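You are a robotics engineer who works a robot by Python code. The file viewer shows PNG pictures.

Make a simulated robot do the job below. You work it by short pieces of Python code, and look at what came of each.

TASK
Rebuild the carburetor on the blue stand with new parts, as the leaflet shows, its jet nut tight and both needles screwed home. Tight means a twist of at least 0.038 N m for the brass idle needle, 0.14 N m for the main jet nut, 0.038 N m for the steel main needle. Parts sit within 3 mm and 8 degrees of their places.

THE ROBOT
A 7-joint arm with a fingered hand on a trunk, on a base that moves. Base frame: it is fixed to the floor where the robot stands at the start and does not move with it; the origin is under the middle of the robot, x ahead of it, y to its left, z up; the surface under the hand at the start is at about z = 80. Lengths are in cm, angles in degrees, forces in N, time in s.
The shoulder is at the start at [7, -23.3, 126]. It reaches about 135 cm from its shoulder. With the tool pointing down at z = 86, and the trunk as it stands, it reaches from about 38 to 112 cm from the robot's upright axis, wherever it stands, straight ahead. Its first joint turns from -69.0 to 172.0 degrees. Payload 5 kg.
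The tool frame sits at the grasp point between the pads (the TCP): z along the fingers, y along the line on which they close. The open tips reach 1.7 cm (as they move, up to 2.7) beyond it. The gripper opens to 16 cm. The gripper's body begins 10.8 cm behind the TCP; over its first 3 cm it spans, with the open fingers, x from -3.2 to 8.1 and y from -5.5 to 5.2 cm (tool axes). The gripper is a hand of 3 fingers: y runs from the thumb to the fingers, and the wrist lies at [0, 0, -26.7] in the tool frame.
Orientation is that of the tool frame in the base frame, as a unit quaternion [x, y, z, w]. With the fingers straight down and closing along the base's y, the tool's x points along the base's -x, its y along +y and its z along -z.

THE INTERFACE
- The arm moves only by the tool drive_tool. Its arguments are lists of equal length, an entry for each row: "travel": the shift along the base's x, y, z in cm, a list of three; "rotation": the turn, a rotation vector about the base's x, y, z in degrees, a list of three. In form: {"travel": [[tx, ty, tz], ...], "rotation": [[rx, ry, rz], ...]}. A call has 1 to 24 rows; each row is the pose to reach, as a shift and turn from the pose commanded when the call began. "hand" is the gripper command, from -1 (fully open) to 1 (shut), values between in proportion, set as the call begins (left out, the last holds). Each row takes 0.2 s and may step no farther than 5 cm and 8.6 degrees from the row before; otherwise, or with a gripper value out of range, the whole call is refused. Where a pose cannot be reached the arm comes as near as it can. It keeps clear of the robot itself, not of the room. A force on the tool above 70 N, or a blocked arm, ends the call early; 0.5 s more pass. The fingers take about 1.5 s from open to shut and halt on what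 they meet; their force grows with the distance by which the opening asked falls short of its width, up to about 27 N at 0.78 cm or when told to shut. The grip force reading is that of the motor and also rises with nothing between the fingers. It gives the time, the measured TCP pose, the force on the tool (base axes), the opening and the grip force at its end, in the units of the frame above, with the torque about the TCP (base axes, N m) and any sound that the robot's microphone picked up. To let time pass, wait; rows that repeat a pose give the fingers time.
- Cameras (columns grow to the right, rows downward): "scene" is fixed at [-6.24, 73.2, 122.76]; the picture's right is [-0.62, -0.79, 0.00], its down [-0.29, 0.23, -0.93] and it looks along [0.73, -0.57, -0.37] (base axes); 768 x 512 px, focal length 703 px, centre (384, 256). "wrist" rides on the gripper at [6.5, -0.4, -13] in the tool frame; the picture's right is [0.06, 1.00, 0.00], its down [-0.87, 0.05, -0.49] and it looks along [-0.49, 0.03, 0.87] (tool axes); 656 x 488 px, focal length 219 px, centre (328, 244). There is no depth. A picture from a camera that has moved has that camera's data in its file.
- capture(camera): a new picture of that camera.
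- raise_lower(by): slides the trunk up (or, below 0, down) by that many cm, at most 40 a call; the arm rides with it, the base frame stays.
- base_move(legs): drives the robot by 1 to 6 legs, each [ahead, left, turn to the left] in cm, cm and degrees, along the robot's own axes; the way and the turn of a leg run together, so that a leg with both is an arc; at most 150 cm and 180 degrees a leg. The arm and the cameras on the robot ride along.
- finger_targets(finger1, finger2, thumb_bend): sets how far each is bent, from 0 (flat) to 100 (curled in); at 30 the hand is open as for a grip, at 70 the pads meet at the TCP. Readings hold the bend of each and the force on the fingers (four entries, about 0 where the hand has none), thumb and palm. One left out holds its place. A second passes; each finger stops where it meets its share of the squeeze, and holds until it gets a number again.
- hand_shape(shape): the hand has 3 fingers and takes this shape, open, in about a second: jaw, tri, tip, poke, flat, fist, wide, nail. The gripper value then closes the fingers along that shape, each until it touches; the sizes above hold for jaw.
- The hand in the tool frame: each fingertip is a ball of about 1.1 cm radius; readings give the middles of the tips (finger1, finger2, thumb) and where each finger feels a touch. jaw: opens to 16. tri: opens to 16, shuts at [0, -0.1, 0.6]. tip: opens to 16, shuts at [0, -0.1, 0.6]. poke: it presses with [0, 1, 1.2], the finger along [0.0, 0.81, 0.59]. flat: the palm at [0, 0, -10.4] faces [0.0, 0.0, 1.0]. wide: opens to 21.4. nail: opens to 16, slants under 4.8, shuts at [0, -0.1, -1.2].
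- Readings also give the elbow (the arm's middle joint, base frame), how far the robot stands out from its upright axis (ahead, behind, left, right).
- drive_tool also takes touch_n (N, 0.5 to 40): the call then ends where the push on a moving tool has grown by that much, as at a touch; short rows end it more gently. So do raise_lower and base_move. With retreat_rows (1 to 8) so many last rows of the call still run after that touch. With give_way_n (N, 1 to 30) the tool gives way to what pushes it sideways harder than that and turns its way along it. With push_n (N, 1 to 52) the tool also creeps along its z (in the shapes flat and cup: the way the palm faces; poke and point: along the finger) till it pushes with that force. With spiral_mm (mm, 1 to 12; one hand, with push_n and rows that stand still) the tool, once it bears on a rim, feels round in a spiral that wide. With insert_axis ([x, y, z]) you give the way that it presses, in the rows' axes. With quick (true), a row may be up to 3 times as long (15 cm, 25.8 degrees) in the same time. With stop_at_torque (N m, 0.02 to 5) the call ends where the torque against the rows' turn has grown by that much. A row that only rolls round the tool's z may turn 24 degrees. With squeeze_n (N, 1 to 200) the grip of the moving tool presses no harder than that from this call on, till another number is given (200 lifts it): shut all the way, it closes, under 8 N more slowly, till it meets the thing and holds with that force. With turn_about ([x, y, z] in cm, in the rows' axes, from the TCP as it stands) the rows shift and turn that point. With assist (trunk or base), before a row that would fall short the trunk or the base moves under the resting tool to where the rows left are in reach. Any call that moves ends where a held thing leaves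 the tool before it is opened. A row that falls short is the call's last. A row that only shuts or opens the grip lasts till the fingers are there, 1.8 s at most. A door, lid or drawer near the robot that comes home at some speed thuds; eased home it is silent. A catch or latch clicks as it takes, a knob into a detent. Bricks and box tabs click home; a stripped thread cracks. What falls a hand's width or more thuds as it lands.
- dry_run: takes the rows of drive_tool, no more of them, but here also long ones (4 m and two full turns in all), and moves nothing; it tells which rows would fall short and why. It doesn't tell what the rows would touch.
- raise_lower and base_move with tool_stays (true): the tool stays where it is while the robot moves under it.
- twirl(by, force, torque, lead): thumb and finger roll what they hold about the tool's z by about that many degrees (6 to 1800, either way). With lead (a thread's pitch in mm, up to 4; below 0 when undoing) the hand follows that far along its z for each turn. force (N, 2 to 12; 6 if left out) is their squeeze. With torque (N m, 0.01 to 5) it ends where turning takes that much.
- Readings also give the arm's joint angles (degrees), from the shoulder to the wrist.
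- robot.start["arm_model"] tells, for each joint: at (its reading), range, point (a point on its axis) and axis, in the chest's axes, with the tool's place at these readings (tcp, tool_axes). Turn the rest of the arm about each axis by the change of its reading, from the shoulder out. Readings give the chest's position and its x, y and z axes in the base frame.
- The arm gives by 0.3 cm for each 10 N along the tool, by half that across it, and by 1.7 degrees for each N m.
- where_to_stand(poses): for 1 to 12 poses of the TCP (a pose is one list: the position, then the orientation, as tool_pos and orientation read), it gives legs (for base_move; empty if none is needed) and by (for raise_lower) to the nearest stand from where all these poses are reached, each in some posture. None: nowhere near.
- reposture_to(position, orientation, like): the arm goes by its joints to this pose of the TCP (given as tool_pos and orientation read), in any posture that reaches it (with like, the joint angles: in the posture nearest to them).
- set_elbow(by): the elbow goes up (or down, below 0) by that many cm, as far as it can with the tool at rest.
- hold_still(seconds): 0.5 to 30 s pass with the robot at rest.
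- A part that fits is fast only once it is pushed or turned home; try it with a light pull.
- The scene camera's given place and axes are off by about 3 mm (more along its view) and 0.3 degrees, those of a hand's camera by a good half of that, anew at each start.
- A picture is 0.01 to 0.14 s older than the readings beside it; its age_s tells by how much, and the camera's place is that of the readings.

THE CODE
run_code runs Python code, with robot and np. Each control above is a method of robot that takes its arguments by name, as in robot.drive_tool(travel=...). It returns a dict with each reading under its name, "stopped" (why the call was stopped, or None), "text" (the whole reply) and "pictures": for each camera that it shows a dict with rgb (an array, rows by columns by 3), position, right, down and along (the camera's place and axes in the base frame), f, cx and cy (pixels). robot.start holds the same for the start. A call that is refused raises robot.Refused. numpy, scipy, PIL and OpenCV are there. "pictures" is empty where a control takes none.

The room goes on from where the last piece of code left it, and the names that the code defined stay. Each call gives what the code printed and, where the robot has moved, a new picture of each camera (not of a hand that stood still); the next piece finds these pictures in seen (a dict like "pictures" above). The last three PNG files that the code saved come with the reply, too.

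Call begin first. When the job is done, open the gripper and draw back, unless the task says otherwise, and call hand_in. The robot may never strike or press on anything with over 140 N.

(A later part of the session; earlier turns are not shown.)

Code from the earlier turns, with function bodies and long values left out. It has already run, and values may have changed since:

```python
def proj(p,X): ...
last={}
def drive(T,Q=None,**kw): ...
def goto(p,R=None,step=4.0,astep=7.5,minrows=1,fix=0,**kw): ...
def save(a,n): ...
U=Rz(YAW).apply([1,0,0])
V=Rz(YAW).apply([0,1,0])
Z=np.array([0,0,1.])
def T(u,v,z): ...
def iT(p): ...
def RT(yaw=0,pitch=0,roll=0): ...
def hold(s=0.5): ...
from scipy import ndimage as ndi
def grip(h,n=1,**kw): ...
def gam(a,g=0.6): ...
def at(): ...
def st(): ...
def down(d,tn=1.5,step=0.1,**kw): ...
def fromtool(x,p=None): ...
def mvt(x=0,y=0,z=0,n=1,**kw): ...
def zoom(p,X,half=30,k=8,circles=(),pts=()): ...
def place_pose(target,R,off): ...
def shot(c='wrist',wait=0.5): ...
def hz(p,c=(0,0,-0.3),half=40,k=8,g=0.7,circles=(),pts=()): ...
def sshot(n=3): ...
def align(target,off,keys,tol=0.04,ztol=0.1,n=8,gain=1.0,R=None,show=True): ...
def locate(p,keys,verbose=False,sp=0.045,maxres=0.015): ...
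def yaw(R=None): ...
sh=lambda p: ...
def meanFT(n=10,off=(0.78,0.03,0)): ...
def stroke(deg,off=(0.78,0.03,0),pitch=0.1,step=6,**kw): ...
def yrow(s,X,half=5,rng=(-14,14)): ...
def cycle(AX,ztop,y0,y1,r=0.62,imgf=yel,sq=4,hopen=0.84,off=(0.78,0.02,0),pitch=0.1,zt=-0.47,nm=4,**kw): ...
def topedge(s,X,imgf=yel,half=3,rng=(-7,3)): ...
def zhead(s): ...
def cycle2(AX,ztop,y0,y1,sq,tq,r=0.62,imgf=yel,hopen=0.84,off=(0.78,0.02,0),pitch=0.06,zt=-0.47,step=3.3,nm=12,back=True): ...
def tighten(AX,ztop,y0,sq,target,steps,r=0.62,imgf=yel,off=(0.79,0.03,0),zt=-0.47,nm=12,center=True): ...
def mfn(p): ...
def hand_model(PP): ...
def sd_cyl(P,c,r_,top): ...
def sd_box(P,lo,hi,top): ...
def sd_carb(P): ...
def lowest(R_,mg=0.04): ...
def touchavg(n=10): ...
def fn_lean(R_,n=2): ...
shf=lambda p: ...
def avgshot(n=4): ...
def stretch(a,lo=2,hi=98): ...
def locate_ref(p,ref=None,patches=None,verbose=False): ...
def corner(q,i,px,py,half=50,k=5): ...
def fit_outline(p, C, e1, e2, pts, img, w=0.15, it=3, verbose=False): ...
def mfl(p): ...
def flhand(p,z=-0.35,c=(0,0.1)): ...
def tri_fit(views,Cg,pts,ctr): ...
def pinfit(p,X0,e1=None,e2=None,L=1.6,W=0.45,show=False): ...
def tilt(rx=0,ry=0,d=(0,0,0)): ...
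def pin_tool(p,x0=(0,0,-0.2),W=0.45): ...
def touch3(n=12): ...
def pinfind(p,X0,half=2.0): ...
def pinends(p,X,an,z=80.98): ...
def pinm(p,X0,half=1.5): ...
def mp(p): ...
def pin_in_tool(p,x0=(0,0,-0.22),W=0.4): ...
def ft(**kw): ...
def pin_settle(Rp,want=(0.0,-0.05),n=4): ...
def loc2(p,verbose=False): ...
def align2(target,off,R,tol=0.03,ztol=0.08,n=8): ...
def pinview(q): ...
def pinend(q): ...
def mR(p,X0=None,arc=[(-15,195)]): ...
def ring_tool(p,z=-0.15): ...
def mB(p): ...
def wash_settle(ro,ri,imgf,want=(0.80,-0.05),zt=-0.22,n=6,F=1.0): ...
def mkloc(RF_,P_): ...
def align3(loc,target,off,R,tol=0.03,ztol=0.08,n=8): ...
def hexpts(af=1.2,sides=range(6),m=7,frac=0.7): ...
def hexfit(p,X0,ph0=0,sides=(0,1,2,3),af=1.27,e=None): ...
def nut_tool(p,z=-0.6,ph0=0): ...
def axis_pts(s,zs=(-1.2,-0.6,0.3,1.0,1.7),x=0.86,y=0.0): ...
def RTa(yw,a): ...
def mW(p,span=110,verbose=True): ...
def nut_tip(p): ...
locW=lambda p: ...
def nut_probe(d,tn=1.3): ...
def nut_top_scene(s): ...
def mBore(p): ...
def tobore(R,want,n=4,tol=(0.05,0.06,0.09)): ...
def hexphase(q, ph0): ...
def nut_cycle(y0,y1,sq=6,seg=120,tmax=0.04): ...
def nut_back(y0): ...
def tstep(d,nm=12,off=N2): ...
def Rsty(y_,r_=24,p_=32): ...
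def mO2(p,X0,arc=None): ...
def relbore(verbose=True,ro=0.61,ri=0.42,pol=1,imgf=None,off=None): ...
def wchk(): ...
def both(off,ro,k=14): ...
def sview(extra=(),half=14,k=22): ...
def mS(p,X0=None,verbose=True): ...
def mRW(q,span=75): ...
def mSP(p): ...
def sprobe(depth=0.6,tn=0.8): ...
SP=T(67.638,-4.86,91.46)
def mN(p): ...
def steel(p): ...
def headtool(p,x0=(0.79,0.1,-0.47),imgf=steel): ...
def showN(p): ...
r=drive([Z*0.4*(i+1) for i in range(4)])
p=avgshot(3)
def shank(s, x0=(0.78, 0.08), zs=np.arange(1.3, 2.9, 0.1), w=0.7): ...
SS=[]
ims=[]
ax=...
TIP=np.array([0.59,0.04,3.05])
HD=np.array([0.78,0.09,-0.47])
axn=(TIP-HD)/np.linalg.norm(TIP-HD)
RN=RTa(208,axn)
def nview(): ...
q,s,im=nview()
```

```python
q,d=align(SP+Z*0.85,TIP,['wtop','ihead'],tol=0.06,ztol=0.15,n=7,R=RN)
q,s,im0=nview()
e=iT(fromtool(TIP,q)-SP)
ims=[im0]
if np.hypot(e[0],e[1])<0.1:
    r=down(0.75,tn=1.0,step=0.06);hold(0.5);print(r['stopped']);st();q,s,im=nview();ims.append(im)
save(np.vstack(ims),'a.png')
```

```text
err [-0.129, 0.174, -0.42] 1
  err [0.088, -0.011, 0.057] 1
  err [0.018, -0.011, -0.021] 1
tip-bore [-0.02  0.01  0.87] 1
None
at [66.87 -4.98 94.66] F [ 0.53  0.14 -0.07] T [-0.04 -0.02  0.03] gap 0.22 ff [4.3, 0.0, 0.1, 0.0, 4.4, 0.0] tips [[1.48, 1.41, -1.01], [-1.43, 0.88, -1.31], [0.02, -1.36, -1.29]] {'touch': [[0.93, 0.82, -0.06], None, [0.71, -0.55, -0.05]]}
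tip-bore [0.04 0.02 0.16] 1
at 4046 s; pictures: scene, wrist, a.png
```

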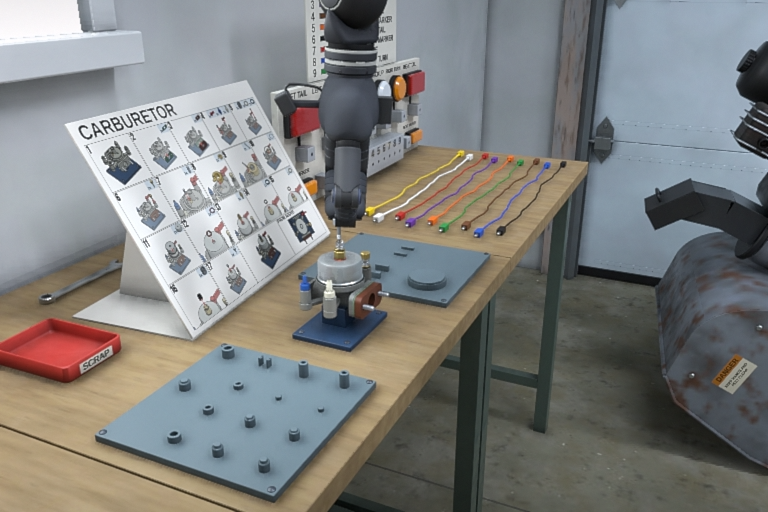

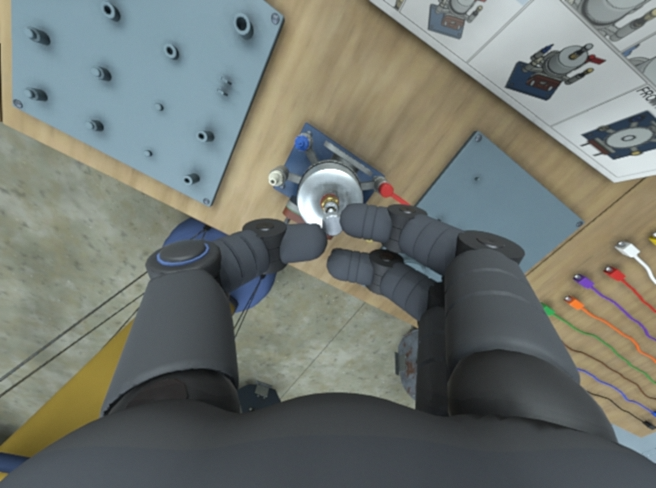

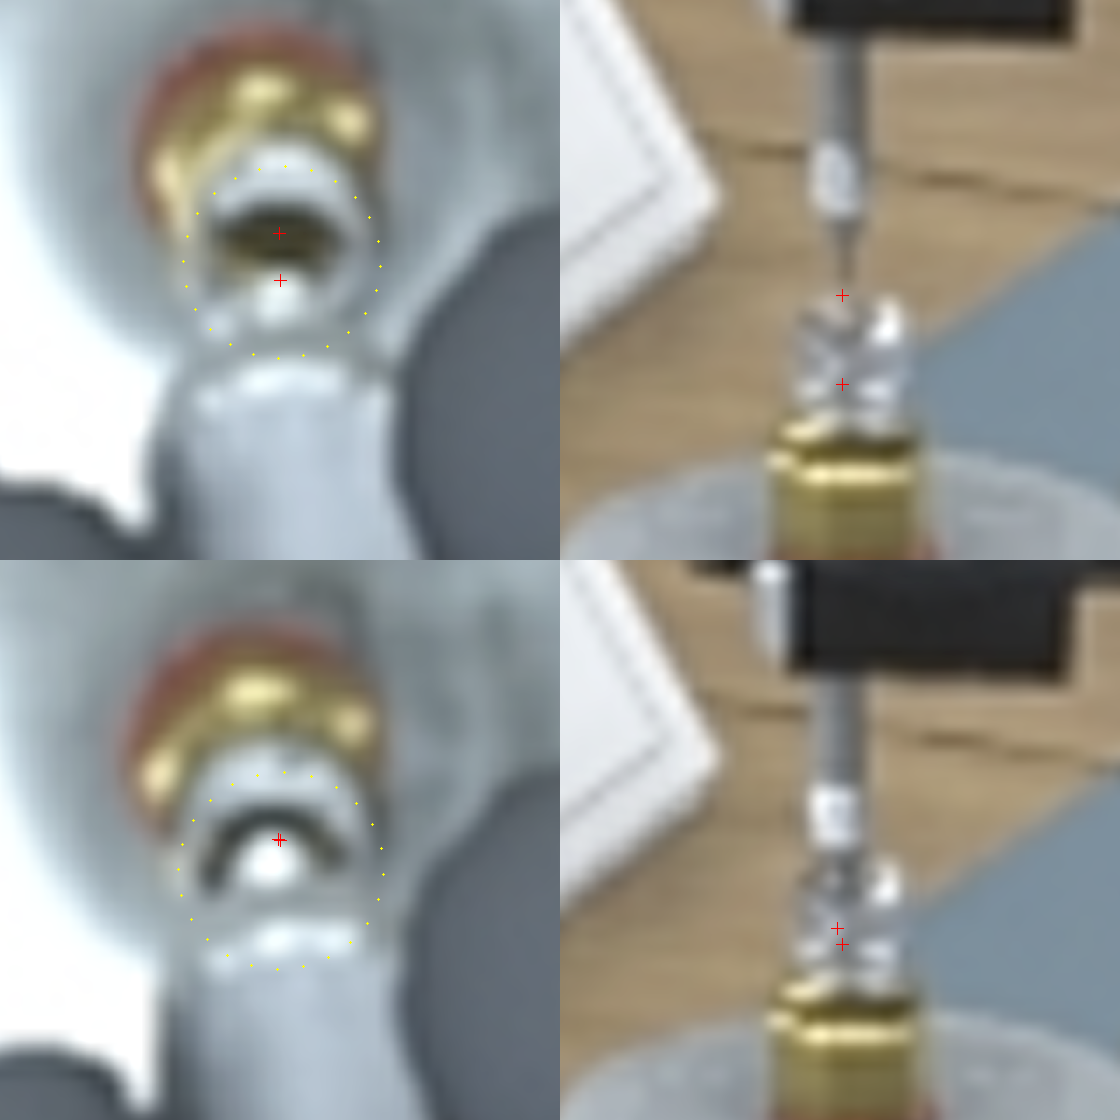

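```python
mvt(-0.05,0,0.03)
ims=[]
for k in range(3):
    r=down(0.7,tn=1.0,step=0.05);hold(0.6);print(r['stopped']);st();q,s,im=nview();ims.append(im)
    if r['stopped']: break
save(np.vstack(ims[-2:]),'a.png')
```

```text
None
at [67.   -5.03 93.98] F [ 0.13  0.02 -0.03] T [ 0.   -0.01  0.03] gap 0.18 ff [4.1, 0.0, 0.1, 0.1, 4.2, 0.0] tips [[1.48, 1.41, -1.01], [-1.43, 0.88, -1.31], [-0.06, -1.4, -1.18]] {'touch': [[0.92, 0.78, -0.13], None, [0.78, -0.61, -0.07]]}
tip-bore [-0.02  0.05 -0.49] 1
None
at [67.01 -5.22 93.26] F [-0.07 -0.07 -0.2 ] T [ 0.02  0.04 -0.01] gap 0.18 ff [4.1, 0.0, 0.0, 0.0, 4.0, 0.0] tips [[1.48, 1.41, -1.01], [-1.43, 0.88, -1.31], [-0.06, -1.4, -1.18]] {'touch': [[0.9, 0.81, -0.09], None, [0.71, -0.64, -0.07]]}
tip-bore [-0.02  0.02 -1.24] 1
stopped in row 10: the force on the tool changed by as much as was asked; the commanded pose now lies on the row's line, as far along as the tool got
at [66.94 -5.1  92.88] F [-0.63  0.95 -0.71] T [ 0.01 -0.    0.04] gap 0.17 ff [3.8, 0.0, 0.0, 0.1, 4.9, 0.0] tips [[1.49, 1.41, -1.11], [-1.43, 0.88, -1.31], [-0.06, -1.4, -1.18]] {'touch': [[1.0, 0.8, -0.12], None, [0.73, -0.57, -0.2]]}
tip-bore [ 0.02 -0.   -1.65] 2
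at 4060 s; pictures: scene, wrist, a.png
```

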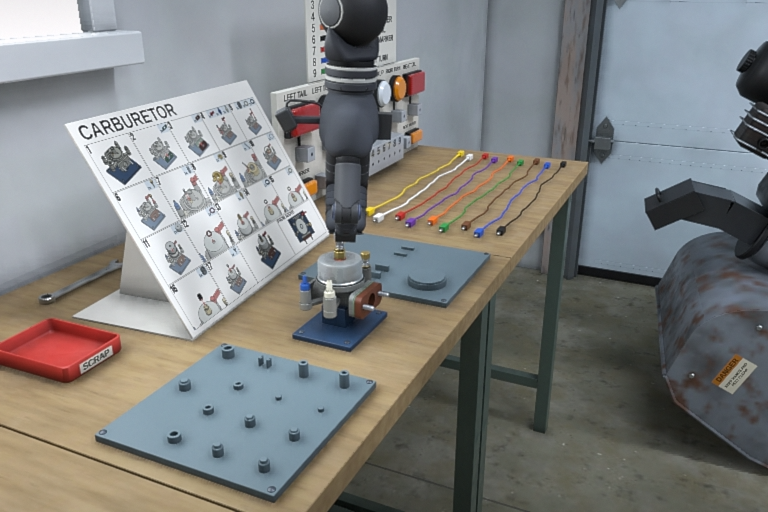

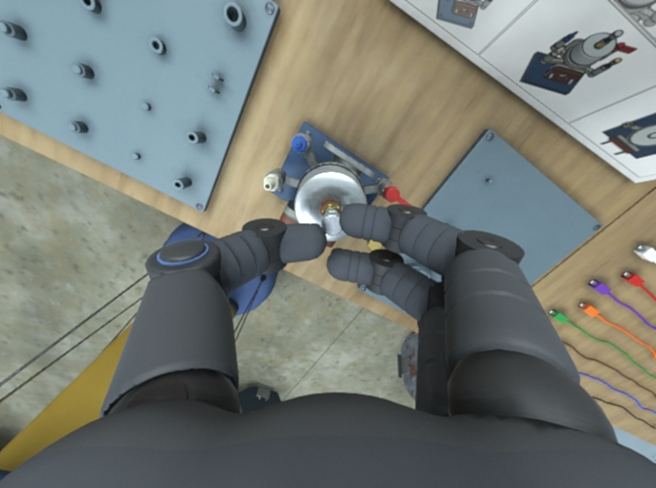

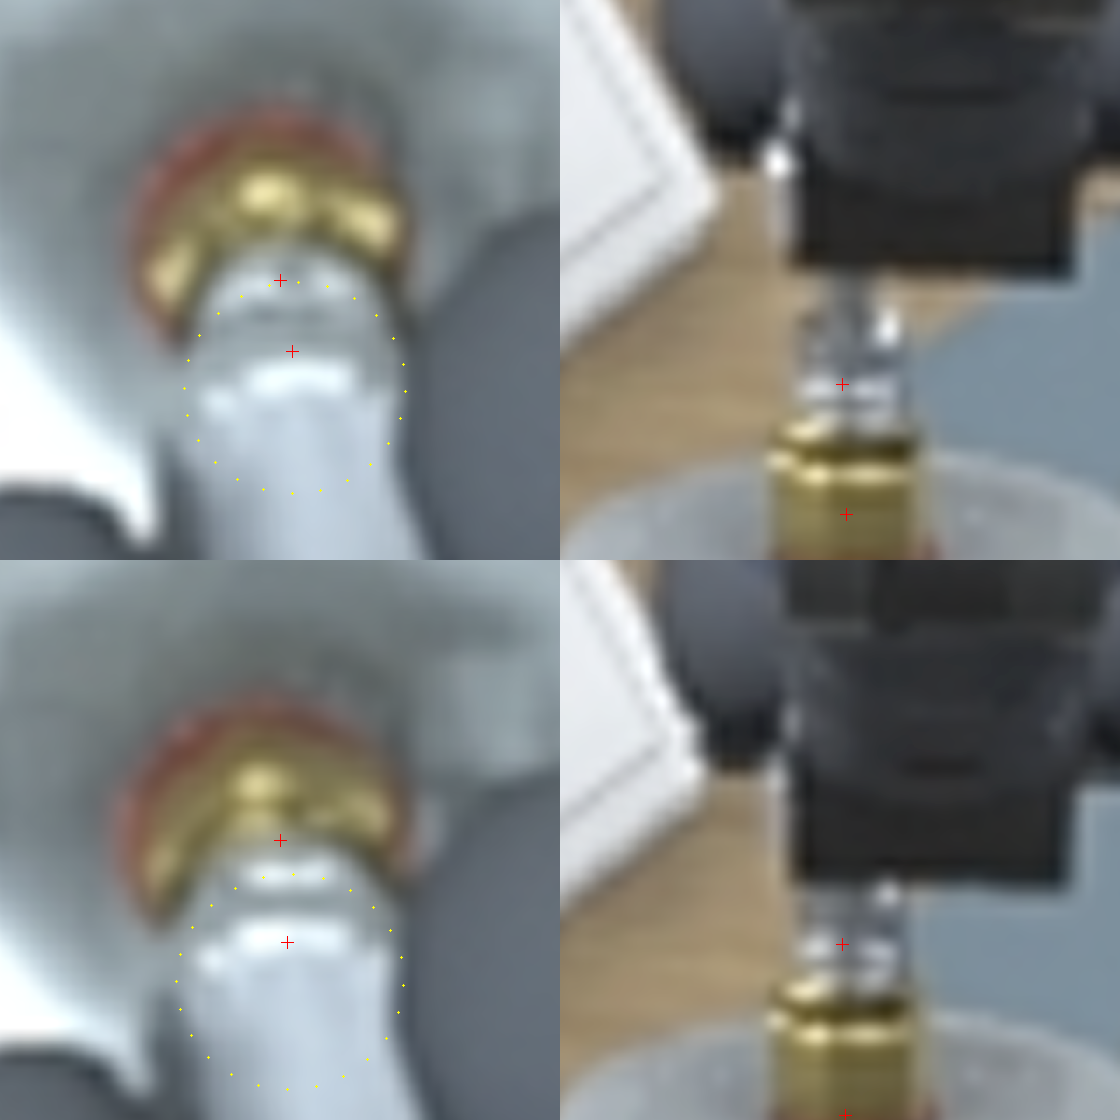

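```python
F,tz,se=meanFT(4,(0.78,0.09,0));print(F,tz,last['finger forces'])
r=down(0.4,tn=1.8,step=0.03);F,tz,se=meanFT(3,(0.78,0.09,0));print(r['stopped'],at(),F,last['finger forces'],last.get('touch'))
z1=at()[2]
r=drive([Z*0.03*(i+1) for i in range(10)],touch_n=2.8);F,tz,se=meanFT(3,(0.78,0.09,0));print('pull',r['stopped'],at(),F,last['finger forces'],last.get('touch'))
q,s,im=nview();save(im,'a.png')
```

```text
[-1.26  0.66 -0.65] 0.0091 [3.8, 0.0, 0.1, 0.0, 5.1, 0.1]
stopped in row 4: the force on the tool changed by as much as was asked; the commanded pose now lies on the row's line, as far along as the tool got [66.93 -5.09 92.87] [1.19 1.28 1.37] [4.7, 0.0, 0.1, 0.0, 5.1, 0.0] [[0.82, 0.73, 0.0], None, [0.75, -0.59, -0.16]]
pull stopped in row 2: the force on the tool changed by as much as was asked; the commanded pose now lies on the row's line, as far along as the tool got [66.92 -5.07 92.88] [ 3.27  0.03 -1.07] [5.6, 0.0, 0.1, 0.0, 3.4, 0.0] [[0.89, 0.73, -0.06], None, [0.67, -0.55, -0.09]]
tip-bore [ 0.01  0.01 -1.65] 2
at 4068 s; pictures: scene, wrist, a.png
```

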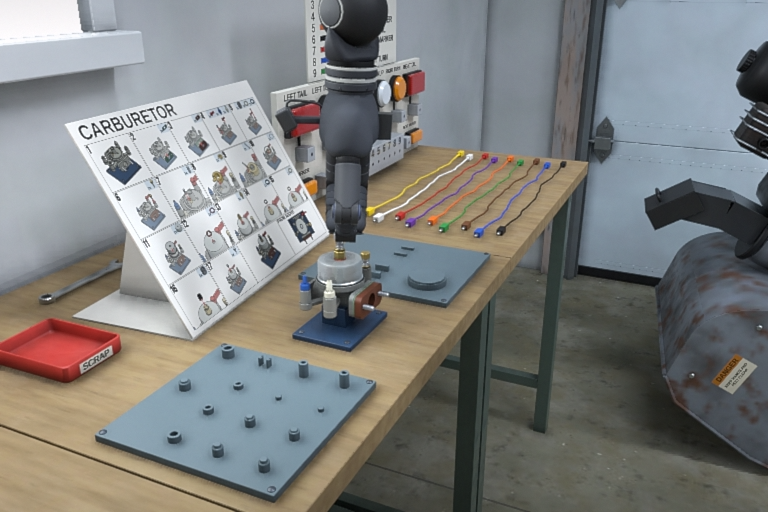

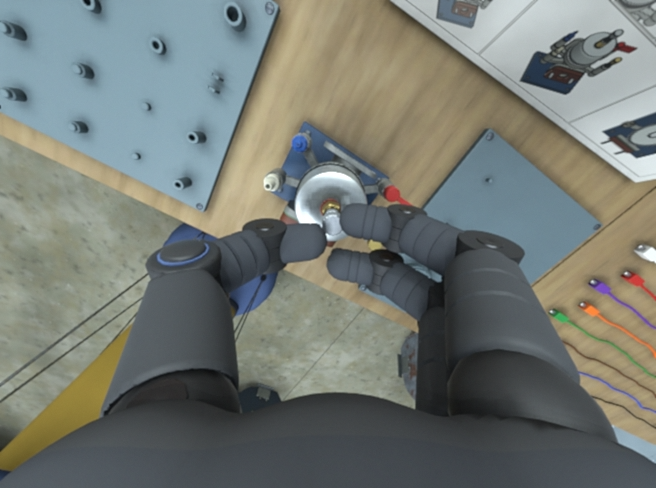

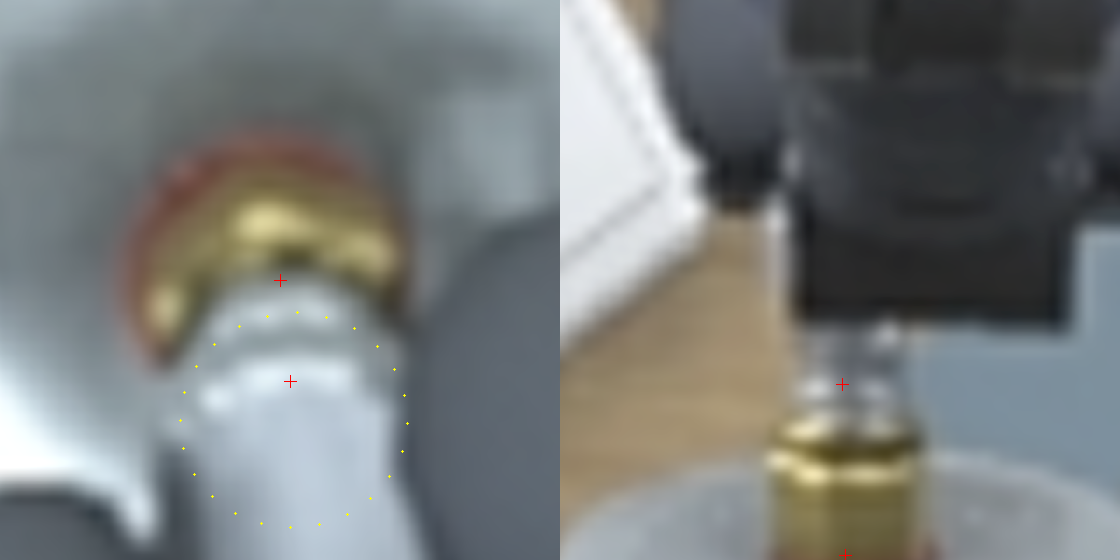

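```python
grip(0.83,n=3);hold(0.5);st()
ON=np.array([0.79,0.05,-0.47]);ZN=[93.32];AXN=T(67.638,-4.86,0)
def ncenter(y0,n=6,tol=0.05):
    q,d=align(AXN+Z*ZN[0],ON,['wtop','ihead'],tol=tol,ztol=0.1,n=n,R=RT(y0),show=False);return q,d
stroke(230-yaw(),off=(0.79,0.05,0),pitch=0,step=6)
q,d=ncenter(230);print(d.round(2),q['nlm'],at(),yaw())
s=sshot()
save(np.hstack([hz(q,(0.8,0,0),24,12,g=1.0,circles=[(ON,0.69)]),gam(zoom(s,SP+Z*0.8,18,16,[(AXN+Z*ZN[0],0.69,(U,V),(255,255,0))]),0.9)]),'a.png')
```

```text
at [66.93 -5.08 92.86] F [ 0.06 -0.22 -0.37] T [-0.01 -0.    0.01] gap 1.4 ff [0.0, 0.0, 0.0, 0.0, 0.0, 0.0] tips [[1.51, 1.88, -1.09], [-1.5, 1.64, -1.17], [0.05, -1.84, -1.26]] 
[-0.02 -0.02 -0.03] 1 [67.12 -5.41 92.89] 230.0868695736376
at 4076 s; pictures: scene, wrist, a.png
```

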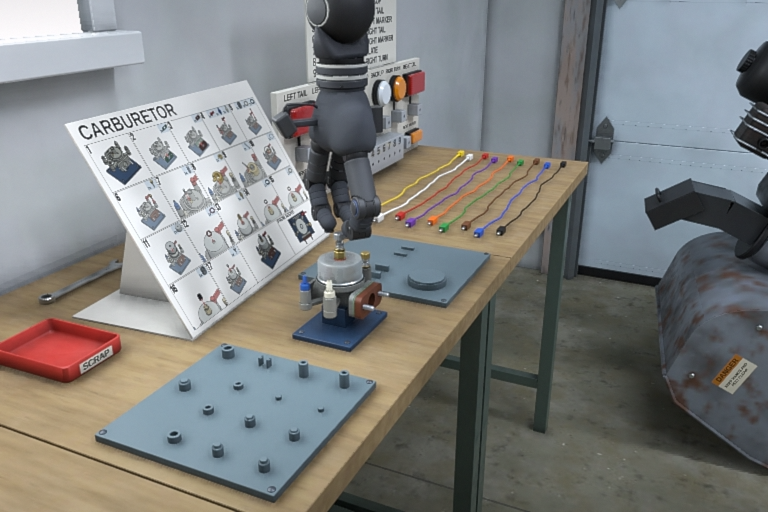

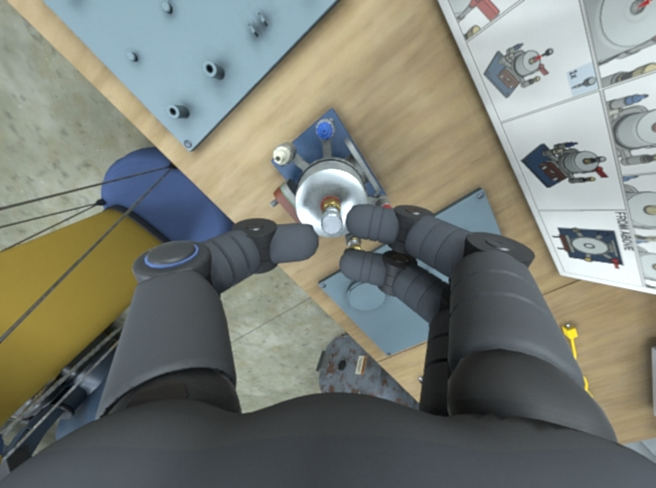

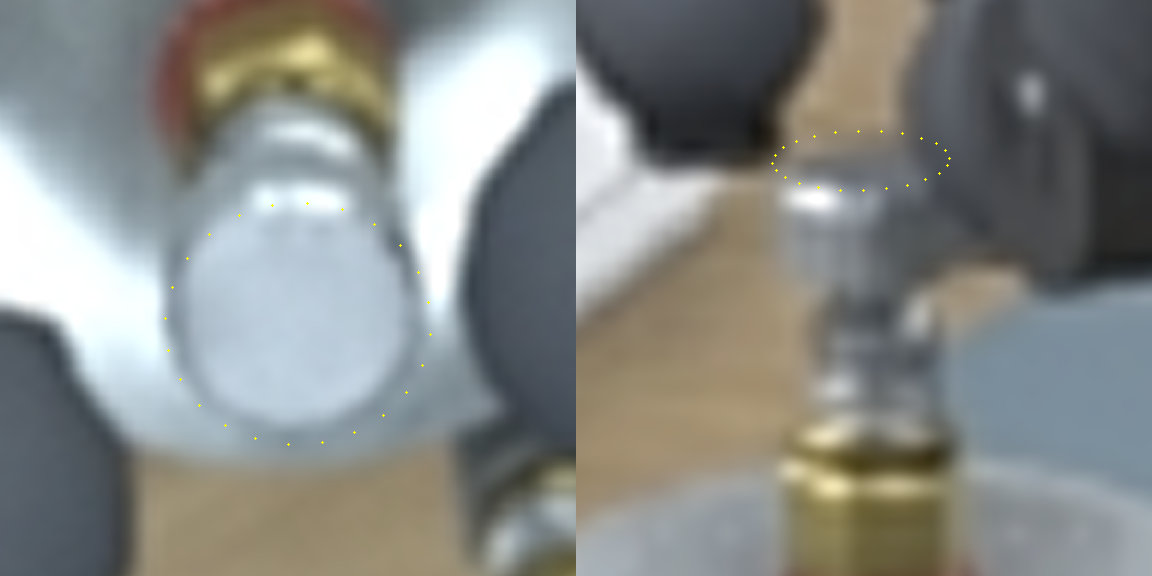

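```python
ZN[0]=93.19;STR=[]
def headz(s):
    # height of the head's top from its rear edge against the wood, in the scene picture (with a constant bias)
    img=s['rgb'].astype(float);f=(img[...,2]-img[...,0])/(img.mean(2)+10);co=ndi.spline_filter(f,3)
    v=AXN+Z*92.5-s['position'];v[2]=0;v/=np.linalg.norm(v);e=np.cross(v,Z);zs=np.arange(93.7,92.2,-0.01);out=[]
    for t in (-0.25,-0.15,-0.05):
        P=AXN+t*e+v*np.sqrt(0.65**2-t*t)+zs[:,None]*Z;uv=proj(s,P)-0.5
        I=ndi.map_coordinates(co,[uv[:,1],uv[:,0]],order=3,prefilter=False);out.append(zs[np.argmax(ndi.gaussian_filter1d(np.gradient(I),3))])
    return round(float(np.mean(out)),3)
def ncycle(y0=230,y1=-80,sq=6,pitch=0.07,nm=8):
    q,d=ncenter(y0);s=sshot();hz_=headz(s);STR.append(gam(zoom(s,SP+Z*0.8,18,9),0.9))
    grip(1.0,n=3,squeeze_n=sq);hold(1.5);f0=last['finger forces'];t0=last.get('touch')
    snd=''
    for part in (0.5,0.5):
        rr=stroke((y1-y0)*part,off=(0.79,0.05,0),pitch=pitch,step=6.6);snd+=str(rr.get('sound') or '')
    F,tz,se=meanFT(nm,(0.79,0.05,0))
    print('head z',hz_,'ZN',round(ZN[0],2),'d',d.round(2),'ff',f0[0],f0[4],'->',last['finger forces'][0],last['finger forces'][4],'F',F,'Tz',tz,'+-',se,last.get('touch'),snd)
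    grip(0.83,n=2)
    for part in (0.5,0.5): stroke((y0-y1)*part,off=(0.79,0.05,0),pitch=0,step=8)
    ZN[0]-=pitch*(y0-y1)/360
    return tz
for k in range(3): tz=ncycle()
q,d=ncenter(230);s=sshot();print(headz(s));STR.append(gam(zoom(s,SP+Z*0.8,18,9),0.9))
save(np.hstack(STR),'a.png')
```

```text
head z 93.183 ZN 93.19 d [-0.02 -0.03 -0.04] ff 4.5 3.3 -> 5.0 5.1 F [-0.94  1.12  1.  ] Tz -0.0026 +- 0.0064 [[0.84, 0.77, -0.11], None, [0.6, -0.78, -0.06]] 
head z 93.077 ZN 93.13 d [-0.03 -0.03 -0.05] ff 4.4 4.0 -> 5.6 3.7 F [1.03 1.77 0.93] Tz -0.0103 +- 0.009 [[0.87, 0.7, -0.09], None, [0.74, -0.69, -0.08]] 
head z 93.0 ZN 93.07 d [-0.04 -0.01 -0.01] ff 4.1 4.8 -> 5.5 5.2 F [-0.2   1.29  1.56] Tz 0.0021 +- 0.0072 [[0.94, 0.78, -0.15], None, [0.71, -0.72, -0.11]] 
92.933
at 4164 s; pictures: scene, wrist, a.png
```

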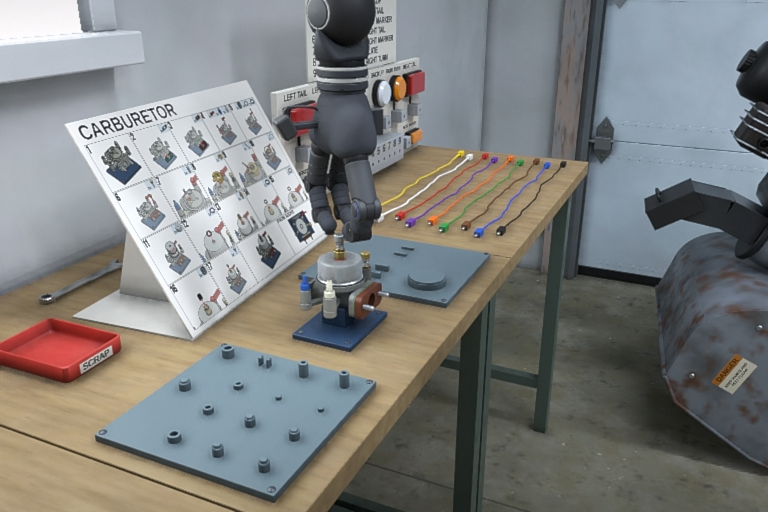

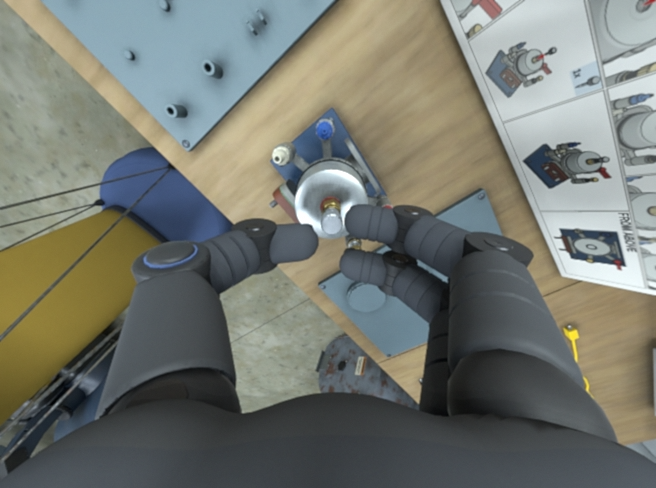

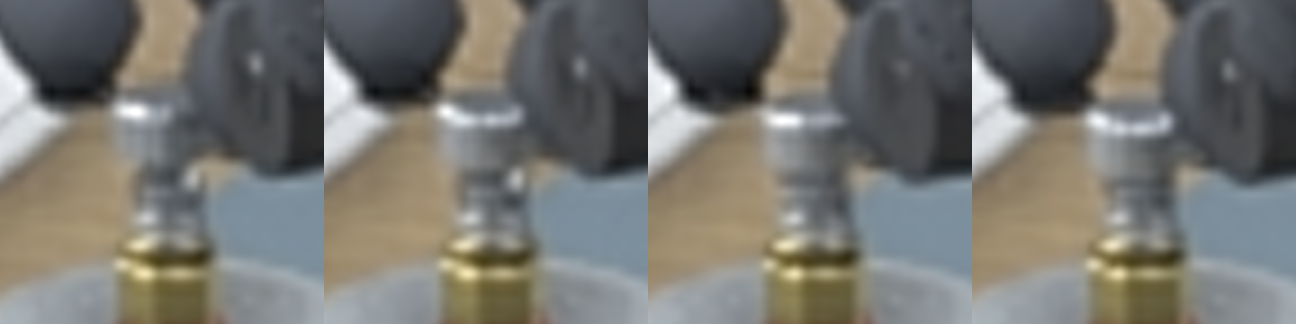

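```python
ZN[0]=92.94;STR=[]
for k in range(3):
    tz=ncycle(pitch=0.085,nm=12)
    if tz>0.02: break
q,d=ncenter(230);s=sshot();print(headz(s));STR.append(gam(zoom(s,SP+Z*0.8,18,9),0.9))
save(np.hstack(STR),'a.png')
```

```text
head z 92.933 ZN 92.94 d [-0.03  0.03  0.01] ff 5.4 4.9 -> 5.9 5.4 F [0.46 0.75 1.36] Tz 0.0018 +- 0.0038 [[0.81, 0.66, -0.22], None, [0.73, -0.71, -0.23]] 
head z 92.88 ZN 92.87 d [ 0.01 -0.05  0.03] ff 3.8 5.1 -> 3.5 4.9 F [-0.96 -2.34  1.1 ] Tz 0.0021 +- 0.0052 [[0.98, 0.77, -0.35], None, [0.72, -0.56, -0.19]] 
head z 92.867 ZN 92.79 d [-0.04  0.01  0.09] ff 4.3 4.2 -> 6.1 4.0 F [1.3  1.87 1.5 ] Tz -0.0031 +- 0.0068 [[0.84, 0.76, -0.25], None, [0.73, -0.69, -0.22]] 
92.853
at 4263 s; pictures: scene, wrist, a.png
```

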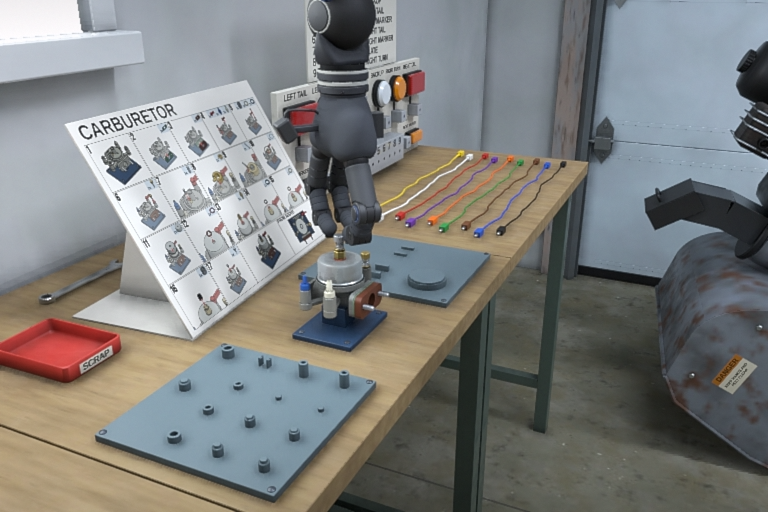

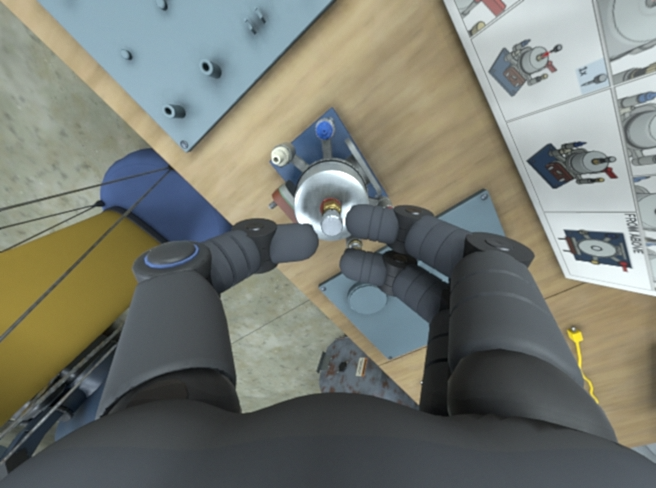

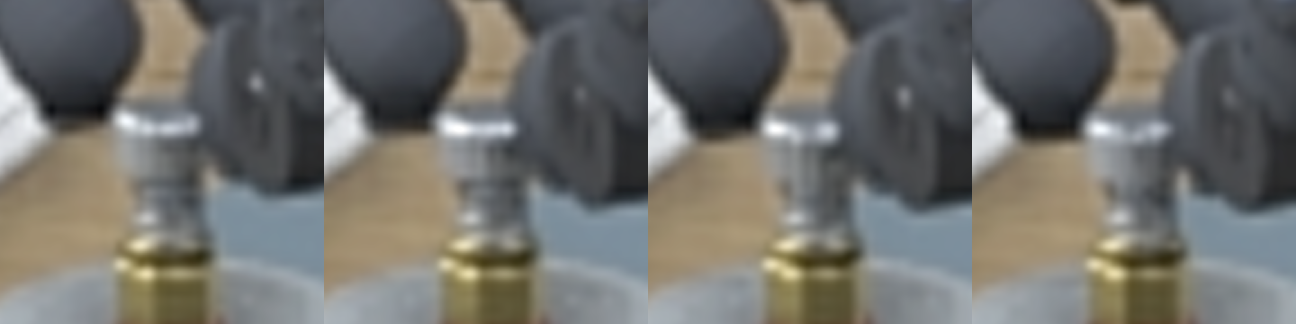

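```python
ZN[0]=92.84;ON1=(0.79,0.05,0)
q,d=ncenter(230,tol=0.04);print(d.round(2))
a=hz(q,(0.8,0,0),24,10,g=1.0,circles=[(ON,0.69)])
F,tz,se=meanFT(12,ON1);print('free',F,tz,se)
grip(1.0,n=3,squeeze_n=10);hold(2.0);F,tz,se=meanFT(12,ON1);print('gripped',F,tz,se,last['finger forces'],last['touch'])
for d_ in (10,10,20,20,30,30):
    tz=tstep(d_,nm=12,off=ON1)
    if tz>0.045: break
s=sshot()
save(np.hstack([a,hz(shot(),(0.8,0,0),24,10,g=1.0,circles=[(ON,0.69)])]),'a.png')
```

```text
[-0.02 -0.02  0.02]
free [-0.01 -0.03  0.  ] 0.0018 0.0052
gripped [1.3  2.39 1.28] 0.0002 0.0042 [7.7, 0.0, 0.0, 0.0, 7.8, 0.0] [[0.9, 0.8, -0.05], None, [0.65, -0.61, -0.16]]
yaw 220.2 F [1.39 2.53 0.33] Tz 0.0021 +- 0.0062 gap  [7.1, 0.0, 0.0, 0.0, 8.0, 0.0] [[0.86, 0.83, -0.01], None, [0.68, -0.58, -0.26]] 
yaw 210.2 F [0.7  1.45 1.67] Tz 0.023 +- 0.0046 gap  [7.7, 0.0, 0.0, 0.0, 8.4, 0.1] [[0.86, 0.72, -0.1], None, [0.7, -0.64, -0.2]] 
yaw 190.2 F [1.36 1.26 1.37] Tz 0.0171 +- 0.0057 gap  [8.4, 0.0, 0.1, 0.0, 8.9, 0.0] [[0.92, 0.74, -0.12], None, [0.69, -0.72, -0.17]] 
yaw 170.2 F [-2.09  1.91  0.52] Tz 0.0233 +- 0.0045 gap  [7.3, 0.0, 0.1, 0.0, 8.9, 0.0] [[0.91, 0.68, -0.13], None, [0.73, -0.61, -0.12]] 
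yaw 139.9 F [ 2.24 -1.27 -0.08] Tz 0.0075 +- 0.006 gap  [7.1, 0.0, 0.0, 0.1, 7.2, 0.1] [[0.86, 0.64, -0.12], None, [0.66, -0.62, -0.1]] 
yaw 109.9 F [ 4.91 -2.37  0.93] Tz -0.0054 +- 0.004 gap  [6.5, 0.1, 0.0, 0.0, 10.3, 0.0] [[0.92, 0.71, -0.12], None, [0.69, -0.7, -0.23]]
at 4338 s; pictures: scene, wrist, a.png
```

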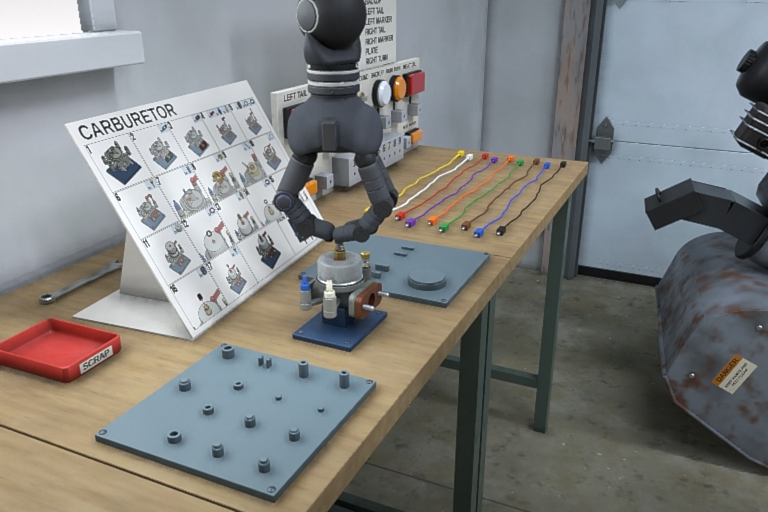

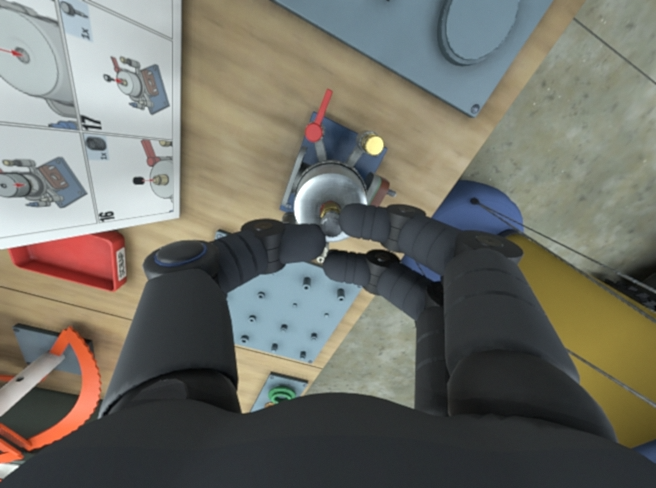

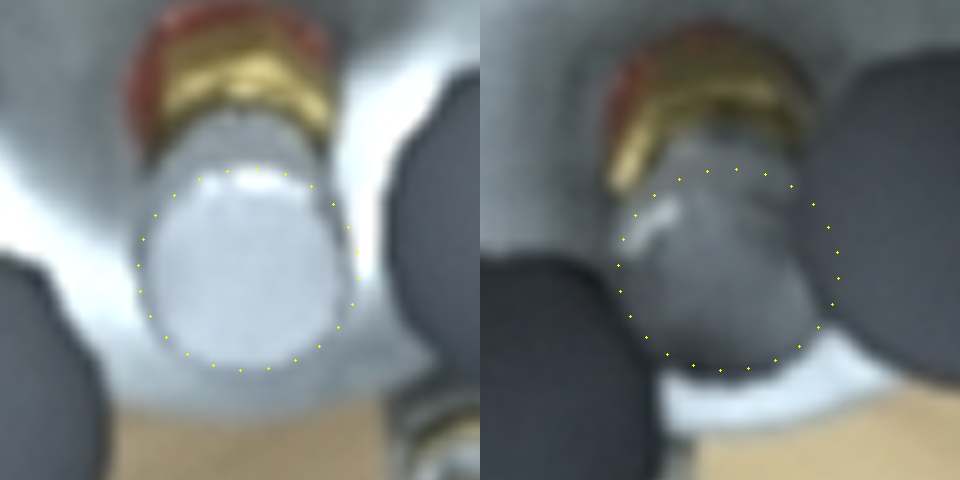

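```python
def ncycle2(y0=230,y1=-80,sq=7,pitch=0.07,nm=10,parts=3,tmax=0.028):
    q,d=ncenter(y0);s=sshot(5);hz_=headz(s);STR.append(gam(zoom(s,SP+Z*0.8,18,9),0.9))
    grip(1.0,n=3,squeeze_n=sq);hold(1.5);f0=last['finger forces'];print('head z',hz_,'ZN',round(ZN[0],2),'ff',f0[0],f0[4])
    for part in range(parts):
        rr=stroke((y1-y0)/parts,off=ON1,pitch=pitch,step=5);snd=str(rr.get('sound') or '')
        F,tz,se=meanFT(nm,ON1);print('   yaw',round(yaw()),'F',F,'Tz',tz,'+-',se,last['finger forces'][0],last['finger forces'][4],last.get('touch'),snd)
        if tz>tmax or snd: break
    ZN[0]-=pitch*(y0-yaw())/360
    nback(y0);return tz
def nback(y0=230):
    grip(0.83,n=2);d=y0-yaw();k=int(np.ceil(abs(d)/170))
    for i in range(k): stroke(d/k,off=ON1,pitch=0,step=8)
nback();ZN[0]=92.81;STR=[]
for k in range(2):
    tz=ncycle2()
    if tz>0.028: break
q,d=ncenter(230);s=sshot(5);print(headz(s));STR.append(gam(zoom(s,SP+Z*0.8,18,9),0.9))
save(np.hstack(STR),'a.png')
```

```text
head z 92.85 ZN 92.81 ff 5.4 6.2
   yaw 127 F [-0.6   0.95  1.37] Tz 0.0299 +- 0.0057 5.8 6.4 [[0.9, 0.71, -0.12], None, [0.73, -0.72, -0.14]] 
92.86
at 4363 s; pictures: scene, wrist, a.png
```

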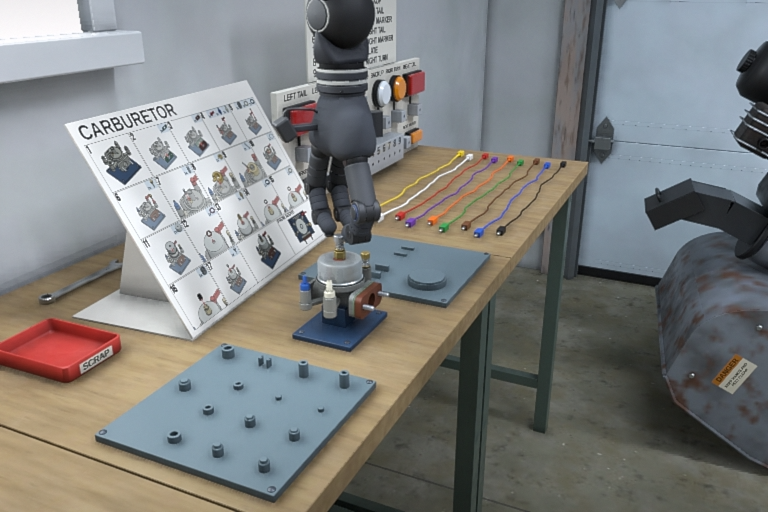

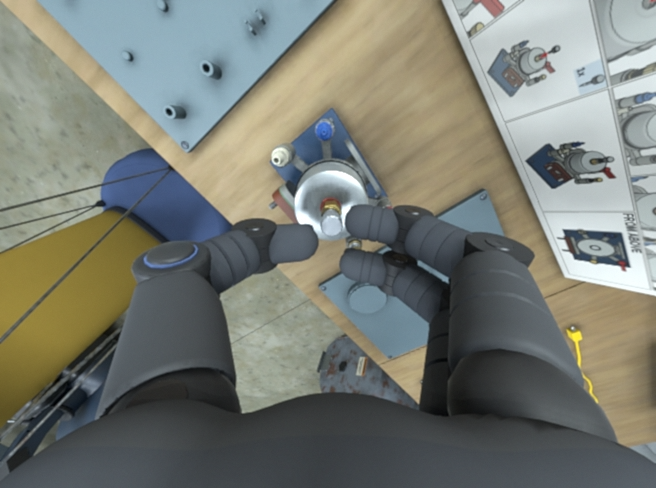

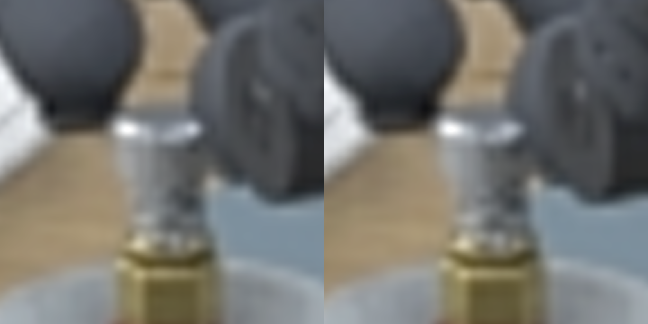

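```python
ZN[0]=92.84
q,d=ncenter(230,tol=0.035,n=8);print(d.round(3))
grip(1.0,n=3,squeeze_n=15);hold(2.0);F,tz,se=meanFT(12,ON1);print('gripped',F,tz,se,last['finger forces'],last['touch'])
H=[]
for d_ in (4,4,5,5,6,6,8,8):
    tz=tstep(d_,nm=12,off=ON1);H.append(tz)
    if tz>0.055: break
```

```text
[-0.03 -0.01  0.05]
gripped [-1.55  1.06  1.66] -0.028 0.0056 [10.2, 0.1, 0.0, 0.0, 12.3, 0.1] [[0.93, 0.72, -0.06], None, [0.75, -0.61, -0.19]]
yaw 226.0 F [-2.38  1.41  2.29] Tz 0.0349 +- 0.0034 gap  [10.4, 0.1, 0.0, 0.1, 13.3, 0.0] [[0.98, 0.71, -0.1], None, [0.74, -0.58, -0.1]] 
yaw 222.1 F [-2.32  1.4   2.64] Tz 0.0241 +- 0.0061 gap  [10.6, 0.1, 0.1, 0.0, 13.1, 0.0] [[0.91, 0.57, -0.11], None, [0.69, -0.68, -0.12]] 
yaw 216.9 F [-2.48  0.01  1.61] Tz 0.0283 +- 0.0075 gap  [10.7, 0.0, 0.0, 0.0, 12.8, 0.0] [[0.87, 0.69, -0.16], None, [0.71, -0.68, -0.17]] 
yaw 211.9 F [1.18 2.45 1.37] Tz 0.039 +- 0.0044 gap  [11.4, 0.1, 0.0, 0.0, 12.1, 0.0] [[0.92, 0.67, -0.17], None, [0.67, -0.72, -0.11]] 
yaw 206.0 F [1.39 2.04 1.55] Tz 0.031 +- 0.0081 gap  [11.5, 0.1, 0.1, 0.1, 12.3, 0.0] [[0.91, 0.63, -0.11], None, [0.63, -0.66, -0.12]] 
yaw 199.9 F [1.13 2.05 1.34] Tz 0.0353 +- 0.0077 gap  [11.9, 0.0, 0.0, 0.0, 12.9, 0.0] [[0.88, 0.76, -0.09], None, [0.76, -0.71, -0.08]] 
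yaw 191.9 F [-2.07  1.84  2.9 ] Tz 0.0324 +- 0.0078 gap  [11.2, 0.1, 0.0, 0.0, 13.7, 0.0] [[0.9, 0.68, -0.1], None, [0.67, -0.74, -0.03]] 
yaw 183.9 F [-2.44  1.67  1.04] Tz 0.0333 +- 0.0084 gap  [11.2, 0.1, 0.1, 0.1, 13.7, 0.0] [[0.79, 0.66, -0.03], None, [0.7, -0.65, -0.07]]
at 4431 s; pictures: scene, wrist
```

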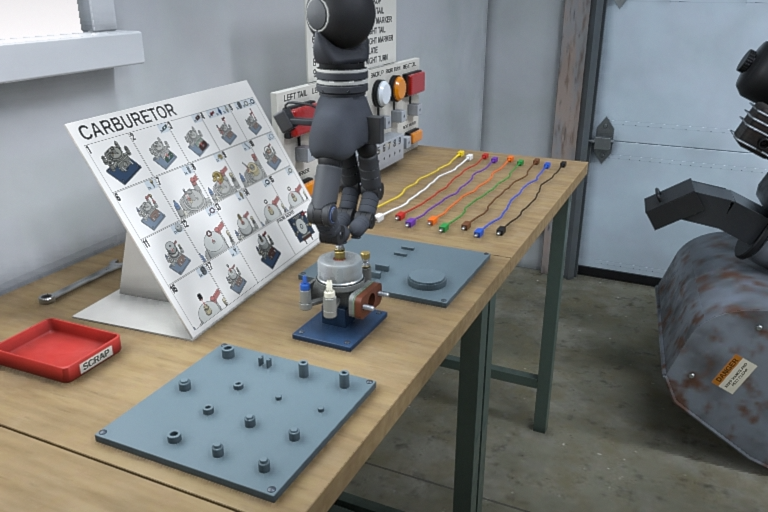

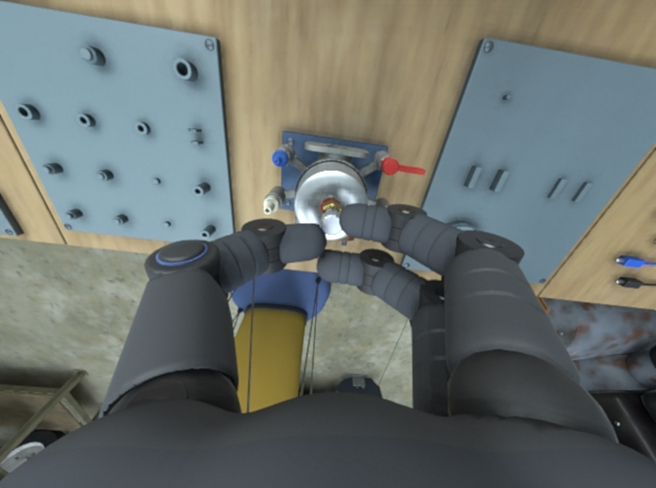

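```python
for d_ in (10,10,10,10,8,8,8,8):
    tz=tstep(d_,nm=12,off=ON1);H.append(tz)
    if tz>0.056: break
```

```text
yaw 174.0 F [3.31 1.01 0.79] Tz 0.0344 +- 0.006 gap  [12.7, 0.1, 0.0, 0.0, 12.2, 0.0] [[0.91, 0.82, -0.14], None, [0.58, -0.56, -0.07]] 
yaw 163.7 F [6.34 1.22 0.85] Tz 0.0438 +- 0.0055 gap  [11.8, 0.0, 0.0, 0.0, 12.8, 0.0] [[0.91, 0.68, -0.18], None, [0.53, -0.57, -0.11]] 
yaw 154.0 F [9.95 0.8  0.04] Tz 0.0398 +- 0.0053 gap  [13.1, 0.0, 0.1, 0.1, 14.0, 0.1] [[0.93, 0.77, -0.14], None, [0.52, -0.63, -0.07]] 
yaw 143.7 F [11.46 -3.05 -0.01] Tz 0.0528 +- 0.006 gap  [15.8, 0.1, 0.1, 0.0, 14.4, 0.0] [[0.94, 0.56, -0.1], None, [0.31, -0.61, -0.25]] 
yaw 136.0 F [14.13 -4.69  1.22] Tz 0.029 +- 0.0063 gap  [16.5, 0.0, 0.1, 0.0, 15.5, 0.0] [[0.86, 0.61, -0.03], None, [0.45, -0.67, -0.33]] 
yaw 128.0 F [13.62 -7.18  0.43] Tz 0.0232 +- 0.0039 gap  [17.0, 0.0, 0.1, 0.1, 14.1, 0.0] [[0.97, 0.48, -0.1], None, [0.33, -0.65, -0.17]] 
yaw 119.9 F [12.22 -9.97  0.6 ] Tz 0.0298 +- 0.0055 gap  [19.3, 0.0, 0.0, 0.0, 13.7, 0.0] [[0.95, 0.52, -0.1], None, [0.22, -0.52, -0.23]] 
yaw 111.8 F [12.57 -9.79  1.13] Tz 0.0071 +- 0.0055 gap  [19.4, 0.1, 0.1, 0.0, 15.6, 0.0] [[0.9, 0.31, -0.07], None, [0.12, -0.55, -0.26]]
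at 4492 s; pictures: scene, wrist
```

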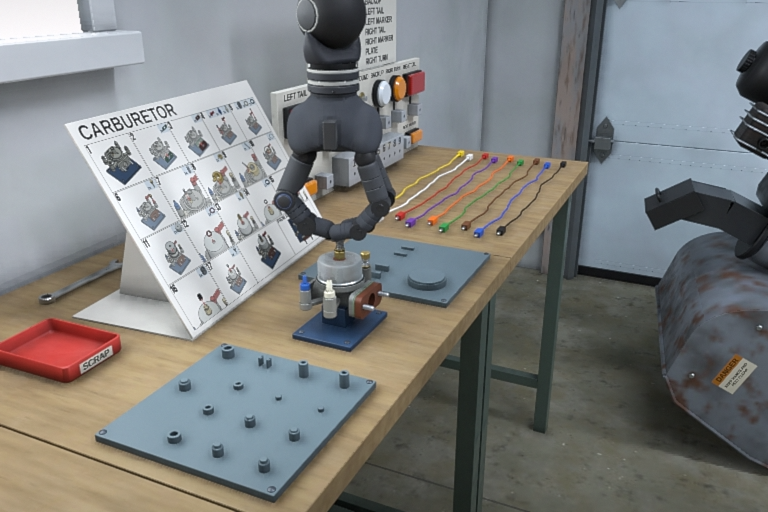

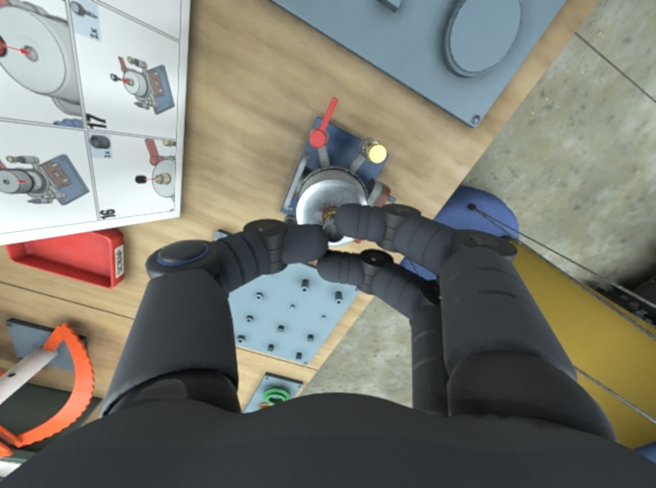

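```python
grip(0.78,n=3,squeeze_n=6);hold(0.5);st()
q,d=ncenter(112,n=4);print(d.round(2))
nback(230);q,d=ncenter(230,tol=0.035,n=8);print(d.round(3),q['nlm'])
s=sshot(5);print(headz(s))
save(np.hstack([hz(q,(0.8,0,0),24,12,g=1.0,circles=[(ON,0.69)]),gam(zoom(s,SP+Z*0.5,18,16),0.9)]),'a.png')
```

```text
at [67.8  -4.68 92.33] F [-0.4  -0.28  0.  ] T [ 0.02 -0.01  0.03] gap 1.64 ff [0.0, 0.0, 0.1, 0.0, 0.0, 0.1] tips [[1.49, 1.92, -1.22], [-1.52, 1.94, -1.23], [0.05, -2.07, -1.34]] 
[ 0.02 -0.02  0.06]
[-0.01  0.02 -0.02] 1
92.84
at 4510 s; pictures: scene, wrist, a.png
```

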